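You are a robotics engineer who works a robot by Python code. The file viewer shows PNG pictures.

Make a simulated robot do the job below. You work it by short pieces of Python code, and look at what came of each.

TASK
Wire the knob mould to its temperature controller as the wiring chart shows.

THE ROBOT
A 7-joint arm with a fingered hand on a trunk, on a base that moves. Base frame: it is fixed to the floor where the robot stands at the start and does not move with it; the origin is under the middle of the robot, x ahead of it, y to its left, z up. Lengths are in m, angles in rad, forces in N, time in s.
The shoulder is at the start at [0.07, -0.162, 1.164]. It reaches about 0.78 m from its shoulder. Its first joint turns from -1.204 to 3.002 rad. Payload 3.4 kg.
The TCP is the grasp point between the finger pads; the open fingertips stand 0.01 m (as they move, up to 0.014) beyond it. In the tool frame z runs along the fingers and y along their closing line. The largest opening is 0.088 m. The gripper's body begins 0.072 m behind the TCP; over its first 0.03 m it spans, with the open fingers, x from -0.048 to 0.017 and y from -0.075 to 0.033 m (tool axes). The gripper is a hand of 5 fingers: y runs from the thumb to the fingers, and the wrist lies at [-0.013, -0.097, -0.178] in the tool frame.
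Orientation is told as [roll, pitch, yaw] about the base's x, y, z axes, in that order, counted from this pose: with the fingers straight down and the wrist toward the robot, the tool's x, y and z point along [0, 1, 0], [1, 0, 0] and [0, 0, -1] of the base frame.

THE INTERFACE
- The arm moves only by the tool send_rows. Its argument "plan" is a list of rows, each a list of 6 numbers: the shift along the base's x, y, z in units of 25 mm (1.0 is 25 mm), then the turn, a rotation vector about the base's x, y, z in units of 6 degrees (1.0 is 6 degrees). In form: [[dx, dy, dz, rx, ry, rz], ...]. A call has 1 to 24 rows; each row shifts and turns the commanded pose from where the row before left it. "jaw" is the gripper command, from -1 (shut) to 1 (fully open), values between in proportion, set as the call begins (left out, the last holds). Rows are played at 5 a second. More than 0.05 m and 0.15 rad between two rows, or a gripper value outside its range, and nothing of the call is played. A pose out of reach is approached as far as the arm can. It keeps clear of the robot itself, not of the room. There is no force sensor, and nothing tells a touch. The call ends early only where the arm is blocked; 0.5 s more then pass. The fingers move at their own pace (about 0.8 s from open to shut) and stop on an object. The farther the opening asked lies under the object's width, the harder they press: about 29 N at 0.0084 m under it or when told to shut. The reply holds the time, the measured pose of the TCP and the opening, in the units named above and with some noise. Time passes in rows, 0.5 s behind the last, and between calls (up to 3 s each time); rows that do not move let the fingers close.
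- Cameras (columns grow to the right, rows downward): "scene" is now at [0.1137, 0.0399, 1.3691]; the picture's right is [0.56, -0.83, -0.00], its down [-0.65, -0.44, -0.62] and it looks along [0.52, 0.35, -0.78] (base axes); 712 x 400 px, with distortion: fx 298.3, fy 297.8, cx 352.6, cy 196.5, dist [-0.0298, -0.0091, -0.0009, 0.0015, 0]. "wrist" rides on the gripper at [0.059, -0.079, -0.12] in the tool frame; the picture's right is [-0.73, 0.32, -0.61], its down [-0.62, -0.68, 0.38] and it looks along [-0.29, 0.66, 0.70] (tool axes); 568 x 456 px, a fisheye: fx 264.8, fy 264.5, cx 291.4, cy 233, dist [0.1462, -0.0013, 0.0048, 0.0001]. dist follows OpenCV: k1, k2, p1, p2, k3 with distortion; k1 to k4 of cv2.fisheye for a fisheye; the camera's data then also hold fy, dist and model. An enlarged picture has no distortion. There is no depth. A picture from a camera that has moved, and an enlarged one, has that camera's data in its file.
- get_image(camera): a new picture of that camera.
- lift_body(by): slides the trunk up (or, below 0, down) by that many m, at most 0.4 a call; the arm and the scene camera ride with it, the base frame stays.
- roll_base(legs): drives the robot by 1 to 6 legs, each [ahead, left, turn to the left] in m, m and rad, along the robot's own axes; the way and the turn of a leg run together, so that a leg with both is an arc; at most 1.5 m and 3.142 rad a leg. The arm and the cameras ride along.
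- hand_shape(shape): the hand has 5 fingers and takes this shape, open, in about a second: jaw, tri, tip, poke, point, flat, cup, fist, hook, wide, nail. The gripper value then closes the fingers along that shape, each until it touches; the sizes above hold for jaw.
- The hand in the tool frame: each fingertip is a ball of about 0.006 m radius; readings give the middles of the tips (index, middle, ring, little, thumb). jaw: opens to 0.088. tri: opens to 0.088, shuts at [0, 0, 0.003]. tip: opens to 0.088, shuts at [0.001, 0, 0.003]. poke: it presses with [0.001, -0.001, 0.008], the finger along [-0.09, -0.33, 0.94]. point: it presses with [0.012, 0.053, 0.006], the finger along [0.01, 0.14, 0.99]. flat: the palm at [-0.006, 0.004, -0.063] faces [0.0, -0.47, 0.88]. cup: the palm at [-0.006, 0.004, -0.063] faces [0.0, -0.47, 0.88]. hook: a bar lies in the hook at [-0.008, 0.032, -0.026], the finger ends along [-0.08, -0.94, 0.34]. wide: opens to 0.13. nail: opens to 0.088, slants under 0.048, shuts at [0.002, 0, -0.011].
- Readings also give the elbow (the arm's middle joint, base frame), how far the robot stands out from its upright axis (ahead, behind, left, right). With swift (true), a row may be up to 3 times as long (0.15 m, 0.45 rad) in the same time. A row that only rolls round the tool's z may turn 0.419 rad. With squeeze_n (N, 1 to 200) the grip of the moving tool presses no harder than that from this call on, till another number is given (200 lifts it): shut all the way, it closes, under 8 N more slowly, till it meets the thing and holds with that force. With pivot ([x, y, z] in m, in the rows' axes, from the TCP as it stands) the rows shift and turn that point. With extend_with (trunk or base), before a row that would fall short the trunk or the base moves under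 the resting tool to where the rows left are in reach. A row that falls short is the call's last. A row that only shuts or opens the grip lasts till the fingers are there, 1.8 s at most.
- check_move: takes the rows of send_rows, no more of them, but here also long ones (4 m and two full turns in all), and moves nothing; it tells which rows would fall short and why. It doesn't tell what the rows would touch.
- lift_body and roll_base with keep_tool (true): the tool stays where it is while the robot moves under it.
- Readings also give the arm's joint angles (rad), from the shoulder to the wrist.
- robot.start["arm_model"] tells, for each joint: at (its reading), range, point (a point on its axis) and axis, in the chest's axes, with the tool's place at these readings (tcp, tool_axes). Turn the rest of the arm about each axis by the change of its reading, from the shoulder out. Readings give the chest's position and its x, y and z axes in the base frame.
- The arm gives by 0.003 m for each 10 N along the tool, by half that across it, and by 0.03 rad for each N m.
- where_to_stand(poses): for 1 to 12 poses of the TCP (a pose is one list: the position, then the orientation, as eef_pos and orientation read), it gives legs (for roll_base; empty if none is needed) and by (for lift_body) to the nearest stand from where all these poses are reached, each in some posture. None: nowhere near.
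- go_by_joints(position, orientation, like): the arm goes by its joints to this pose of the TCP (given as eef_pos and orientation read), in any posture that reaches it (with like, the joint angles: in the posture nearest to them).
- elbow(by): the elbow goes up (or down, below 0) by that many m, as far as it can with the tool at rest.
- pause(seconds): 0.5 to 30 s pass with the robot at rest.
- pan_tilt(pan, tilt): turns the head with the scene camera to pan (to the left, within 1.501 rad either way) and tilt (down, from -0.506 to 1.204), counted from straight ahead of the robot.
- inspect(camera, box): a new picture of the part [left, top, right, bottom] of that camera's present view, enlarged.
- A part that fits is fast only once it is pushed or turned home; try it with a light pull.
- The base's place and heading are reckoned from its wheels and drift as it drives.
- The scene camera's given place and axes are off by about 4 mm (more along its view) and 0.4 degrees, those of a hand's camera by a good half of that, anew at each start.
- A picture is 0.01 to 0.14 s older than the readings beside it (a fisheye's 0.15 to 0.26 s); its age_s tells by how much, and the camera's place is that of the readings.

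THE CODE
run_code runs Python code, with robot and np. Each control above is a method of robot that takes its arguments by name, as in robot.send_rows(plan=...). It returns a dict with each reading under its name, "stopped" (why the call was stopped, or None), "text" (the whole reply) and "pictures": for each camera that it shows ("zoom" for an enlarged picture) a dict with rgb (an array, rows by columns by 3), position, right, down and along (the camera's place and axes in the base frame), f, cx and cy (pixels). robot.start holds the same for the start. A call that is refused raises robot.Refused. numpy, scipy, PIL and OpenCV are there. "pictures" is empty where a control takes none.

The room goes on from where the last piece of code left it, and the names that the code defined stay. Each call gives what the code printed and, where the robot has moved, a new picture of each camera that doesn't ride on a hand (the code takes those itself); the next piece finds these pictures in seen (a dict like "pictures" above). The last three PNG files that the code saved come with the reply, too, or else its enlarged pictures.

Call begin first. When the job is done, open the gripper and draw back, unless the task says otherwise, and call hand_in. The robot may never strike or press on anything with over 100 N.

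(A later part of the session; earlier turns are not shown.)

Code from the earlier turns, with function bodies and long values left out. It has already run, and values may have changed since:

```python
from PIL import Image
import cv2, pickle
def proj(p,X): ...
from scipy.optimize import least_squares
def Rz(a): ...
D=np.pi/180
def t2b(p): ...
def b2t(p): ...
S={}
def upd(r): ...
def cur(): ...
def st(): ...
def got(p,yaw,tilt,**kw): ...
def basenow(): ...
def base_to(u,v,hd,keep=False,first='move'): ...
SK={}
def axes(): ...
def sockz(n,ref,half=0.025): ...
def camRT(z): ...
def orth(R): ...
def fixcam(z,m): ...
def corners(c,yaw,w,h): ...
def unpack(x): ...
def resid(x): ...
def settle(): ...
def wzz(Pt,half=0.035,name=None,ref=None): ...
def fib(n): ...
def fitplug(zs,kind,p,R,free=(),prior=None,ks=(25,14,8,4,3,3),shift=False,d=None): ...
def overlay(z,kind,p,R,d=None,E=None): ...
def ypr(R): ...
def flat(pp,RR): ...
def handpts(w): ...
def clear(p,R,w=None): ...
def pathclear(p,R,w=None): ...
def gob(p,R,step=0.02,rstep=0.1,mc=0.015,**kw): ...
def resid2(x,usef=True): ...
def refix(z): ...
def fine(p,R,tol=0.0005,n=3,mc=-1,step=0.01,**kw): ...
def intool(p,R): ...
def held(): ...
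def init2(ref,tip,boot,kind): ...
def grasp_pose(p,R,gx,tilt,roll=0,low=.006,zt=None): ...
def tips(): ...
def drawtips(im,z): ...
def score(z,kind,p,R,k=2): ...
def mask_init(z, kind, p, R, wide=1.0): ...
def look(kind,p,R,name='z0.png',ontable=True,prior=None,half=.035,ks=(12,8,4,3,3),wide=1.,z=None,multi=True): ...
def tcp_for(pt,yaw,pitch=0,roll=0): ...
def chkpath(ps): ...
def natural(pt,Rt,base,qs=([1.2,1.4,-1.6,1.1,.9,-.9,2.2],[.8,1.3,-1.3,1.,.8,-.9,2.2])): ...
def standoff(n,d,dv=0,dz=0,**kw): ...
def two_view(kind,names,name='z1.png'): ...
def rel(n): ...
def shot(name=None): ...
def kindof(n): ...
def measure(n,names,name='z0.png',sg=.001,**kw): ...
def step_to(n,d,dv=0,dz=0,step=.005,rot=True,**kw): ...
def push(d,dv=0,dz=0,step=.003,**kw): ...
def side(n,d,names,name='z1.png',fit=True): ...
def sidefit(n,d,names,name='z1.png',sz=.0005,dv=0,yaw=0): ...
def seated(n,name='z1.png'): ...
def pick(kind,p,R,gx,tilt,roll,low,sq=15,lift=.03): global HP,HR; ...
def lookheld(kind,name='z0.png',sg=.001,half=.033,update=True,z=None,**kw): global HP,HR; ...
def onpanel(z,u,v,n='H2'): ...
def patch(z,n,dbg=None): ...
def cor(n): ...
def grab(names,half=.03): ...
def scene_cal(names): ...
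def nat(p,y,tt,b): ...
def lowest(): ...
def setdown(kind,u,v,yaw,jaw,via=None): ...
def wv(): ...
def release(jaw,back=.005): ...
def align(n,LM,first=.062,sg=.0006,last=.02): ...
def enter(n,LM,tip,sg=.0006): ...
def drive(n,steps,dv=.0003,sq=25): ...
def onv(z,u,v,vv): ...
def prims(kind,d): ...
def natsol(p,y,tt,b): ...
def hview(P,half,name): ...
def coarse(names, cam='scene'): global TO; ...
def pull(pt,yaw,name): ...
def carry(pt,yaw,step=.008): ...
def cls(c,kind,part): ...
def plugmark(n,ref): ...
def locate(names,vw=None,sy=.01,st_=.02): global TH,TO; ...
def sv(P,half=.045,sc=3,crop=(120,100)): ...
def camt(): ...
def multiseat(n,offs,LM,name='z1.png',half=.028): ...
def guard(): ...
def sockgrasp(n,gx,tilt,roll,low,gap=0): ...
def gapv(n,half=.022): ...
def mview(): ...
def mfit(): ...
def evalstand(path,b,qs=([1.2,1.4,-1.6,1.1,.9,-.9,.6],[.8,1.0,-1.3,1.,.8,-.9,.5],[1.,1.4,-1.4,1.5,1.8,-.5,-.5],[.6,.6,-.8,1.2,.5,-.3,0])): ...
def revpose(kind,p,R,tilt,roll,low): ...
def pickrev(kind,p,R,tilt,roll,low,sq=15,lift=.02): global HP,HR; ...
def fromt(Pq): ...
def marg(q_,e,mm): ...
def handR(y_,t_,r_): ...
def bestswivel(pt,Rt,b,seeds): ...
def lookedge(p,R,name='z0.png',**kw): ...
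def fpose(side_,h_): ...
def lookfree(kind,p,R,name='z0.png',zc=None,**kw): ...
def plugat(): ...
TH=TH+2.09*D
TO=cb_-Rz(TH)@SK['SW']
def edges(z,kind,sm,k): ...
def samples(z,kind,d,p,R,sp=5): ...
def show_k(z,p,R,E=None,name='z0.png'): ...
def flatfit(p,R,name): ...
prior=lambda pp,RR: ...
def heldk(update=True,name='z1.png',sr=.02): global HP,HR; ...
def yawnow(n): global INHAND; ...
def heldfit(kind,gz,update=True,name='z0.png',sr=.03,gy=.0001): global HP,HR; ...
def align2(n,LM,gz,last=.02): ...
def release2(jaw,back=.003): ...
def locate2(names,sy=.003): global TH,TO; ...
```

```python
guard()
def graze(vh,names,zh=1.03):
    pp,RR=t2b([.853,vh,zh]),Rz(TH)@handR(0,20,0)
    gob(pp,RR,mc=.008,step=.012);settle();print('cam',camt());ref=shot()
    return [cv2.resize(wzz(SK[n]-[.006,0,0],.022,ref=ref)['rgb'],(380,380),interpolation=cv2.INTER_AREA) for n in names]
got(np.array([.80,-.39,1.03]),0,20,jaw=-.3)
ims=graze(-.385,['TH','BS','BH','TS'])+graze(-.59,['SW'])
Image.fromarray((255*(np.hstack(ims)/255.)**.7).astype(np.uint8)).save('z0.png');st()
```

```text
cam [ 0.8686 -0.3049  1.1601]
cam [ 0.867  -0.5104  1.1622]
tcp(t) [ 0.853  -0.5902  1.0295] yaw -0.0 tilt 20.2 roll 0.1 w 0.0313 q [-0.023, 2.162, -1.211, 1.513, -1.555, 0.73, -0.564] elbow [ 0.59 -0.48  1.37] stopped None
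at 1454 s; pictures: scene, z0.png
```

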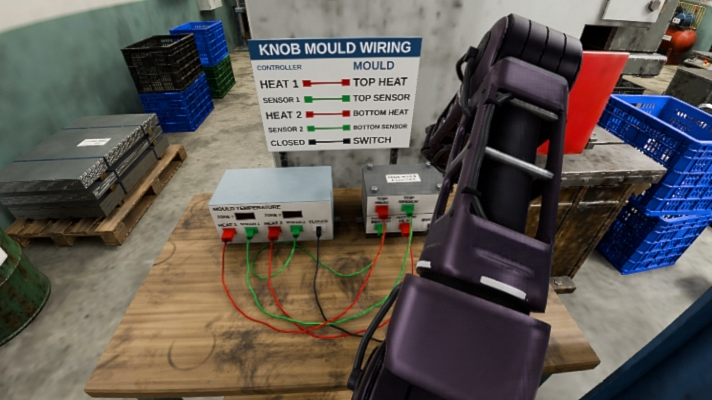

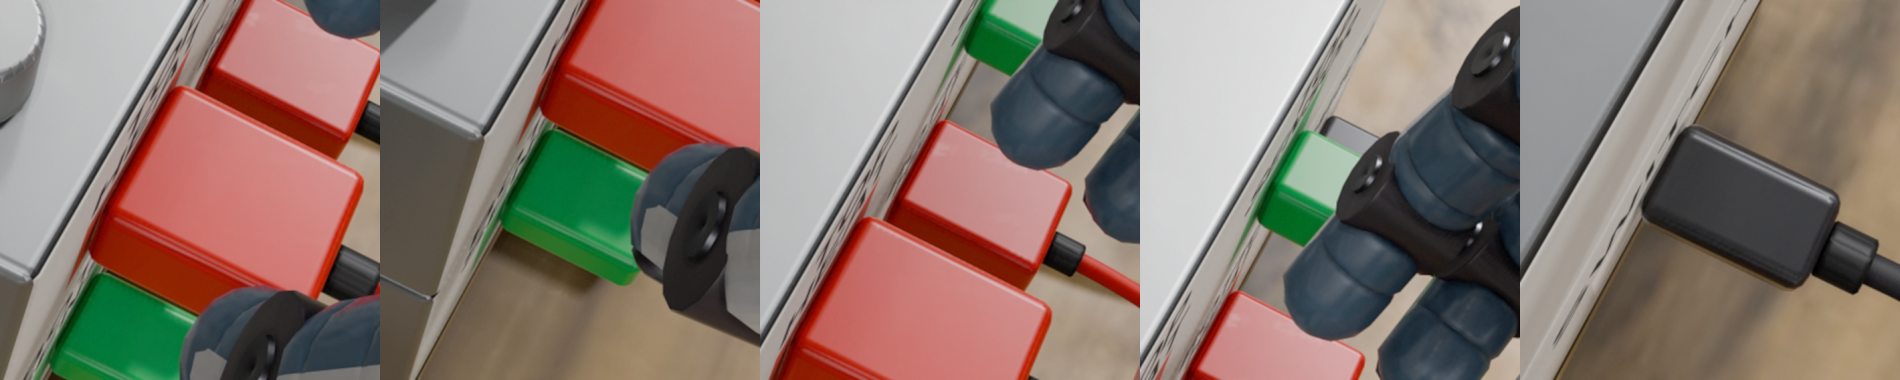

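```python
got(np.array([.78,-.57,1.04]),0,20)
base_to(.175,.05,60);settle();st();coarse(['Z2','Z1'],'wrist');locate(['Z2','Z1'],sy=.005)
ims=graze(-.27,['CL'],1.02)+graze(-.19,['S2','H2'],1.02)
got(np.array([.80,-.19,1.03]),0,20);u_,v_,h_,_=basenow();base_to(.175,v_+.12,60);settle()
ims+=graze(-.07,['S1','H1'],1.02)
Image.fromarray((255*(np.hstack(ims)/255.)**.7).astype(np.uint8)).save('z0.png');st()
```

```text
base [0.1754 0.0538] 59.7 None
tcp(t) [ 0.7867 -0.1864  1.0395] yaw 0.1 tilt 20.2 roll -0.3 w 0.0313 q [-0.016, 2.354, -1.283, 1.909, -1.761, 0.672, -0.229] elbow [ 0.56 -0.08  1.42] stopped None
Z2 [0.7 0.9 0. ]
Z1 [0.4 0.3 0. ]
located ['Z2', 'Z1'] [] shift mm [ 0.42 -0.19 -1.17] yaw 0.22 rms 2.04
cam [ 0.8665 -0.1913  1.1529]
cam [ 0.8675 -0.1095  1.1537]
base [0.1788 0.1637] 59.9 None
cam [0.8684 0.0095 1.1545]
tcp(t) [ 0.8535 -0.07    1.0217] yaw 0.0 tilt 19.8 roll -0.1 w 0.0313 q [-0.058, 2.162, -1.155, 1.571, -1.59, 0.763, -0.478] elbow [0.59 0.03 1.38] stopped None
at 1470 s; pictures: scene, z0.png
```

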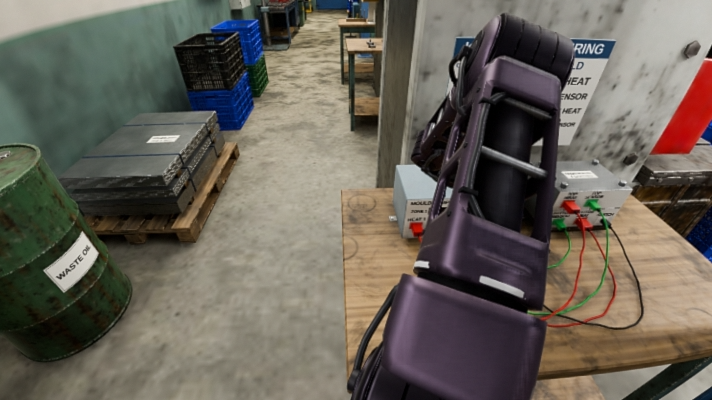

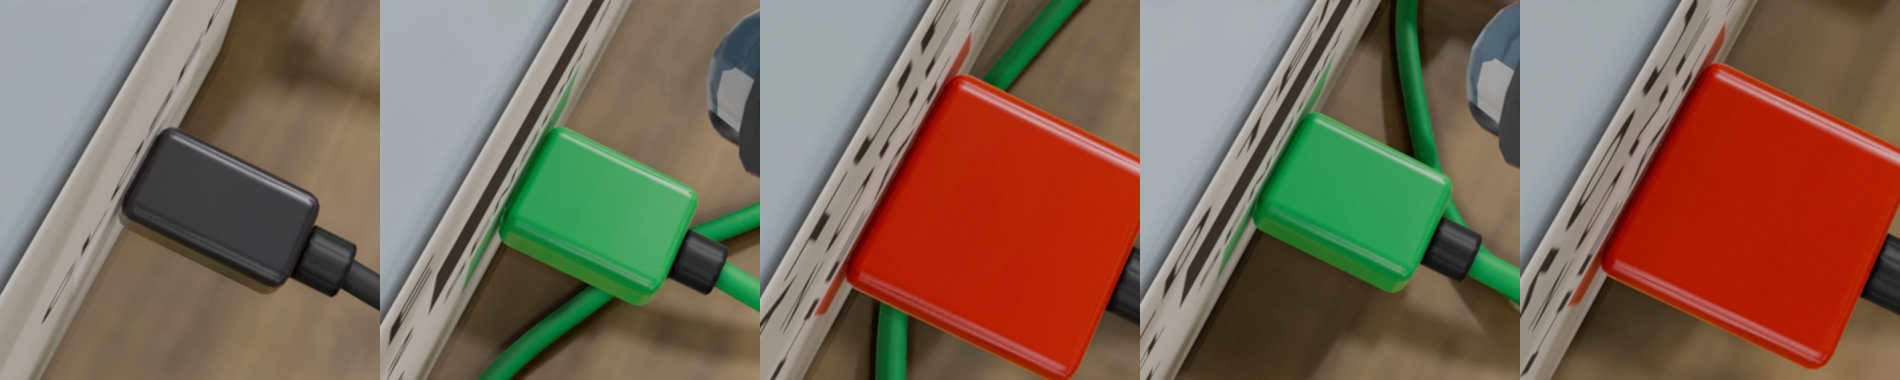

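```python
pp,RR=t2b([.74,-.09,1.06]),Rz(TH)@handR(0,20,0);gob(pp,RR,jaw=1.);settle()
base_to(.08,-.14,36);settle();st()
upd(robot.pan_tilt(pan=-.78,tilt=.72));upd(robot.pause(seconds=3))
hview([.74,-.27,.87],.3,'z0.png');hview([1.09,-.21,1.17],.2,'z1.png');print(clear(*cur()))
```

```text
base [ 0.0762 -0.1392] 36.5 None
tcp(t) [ 0.4928 -0.597   1.0593] yaw -23.7 tilt 20.0 roll 0.2 w 0.0868 q [0.058, 2.471, -1.415, 2.073, -1.883, 0.628, -0.147] elbow [ 0.35 -0.41  1.45] stopped None
{'ctl': (0.4394, 37), 'mould': (0.3591, 37), 'table': (0.1984, 1), 'chart': (0.5158, 37), 'wall': (0.6011, 37), 'pillar': (0.1815, 6), 'post': (0.6677, 37)}
at 1481 s; pictures: scene, z0.png, z1.png
```

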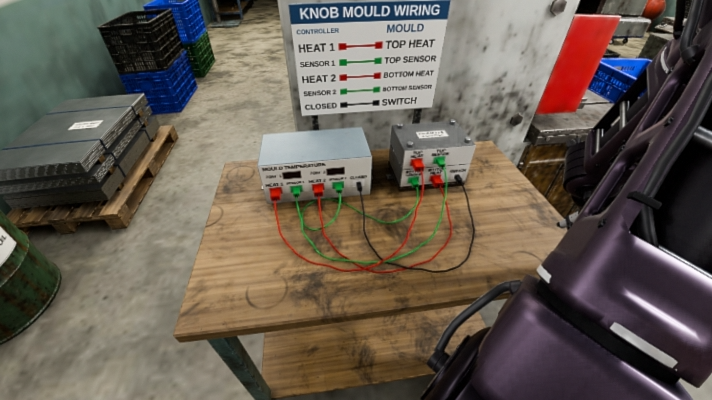

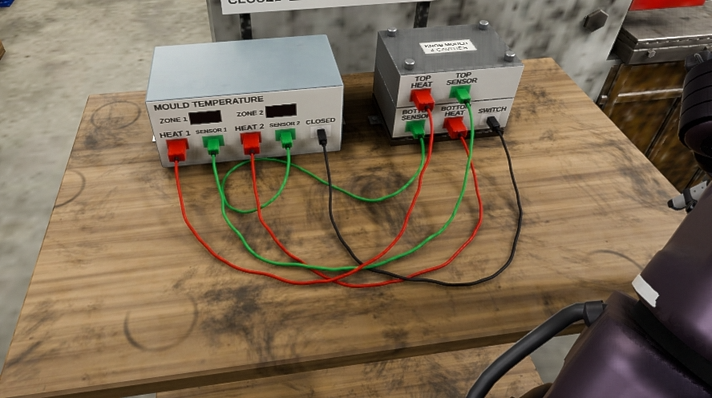

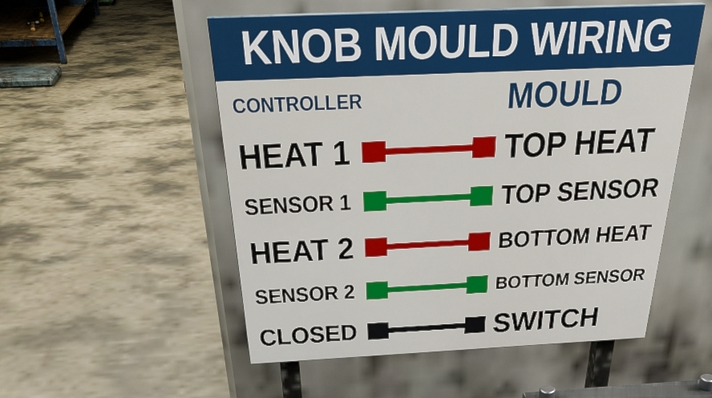

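```python
hview([.61,-.23,.853],.09,'z0.png');hview([.79,-.11,.86],.09,'z1.png');
```

```text
at 1481 s; pictures: z0.png, z1.png
```

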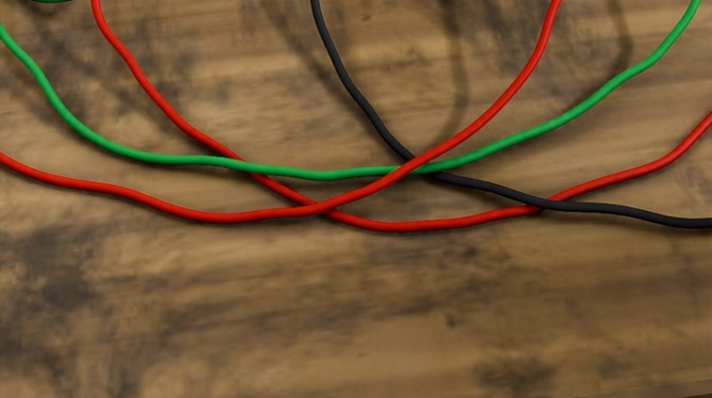

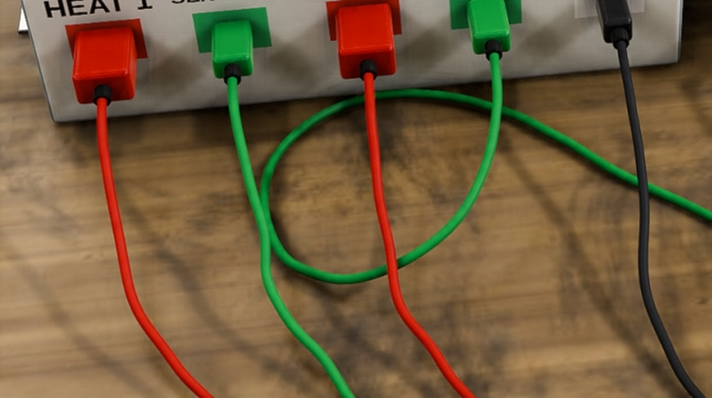

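Request:
hand_in()

```text
Handed in.
```

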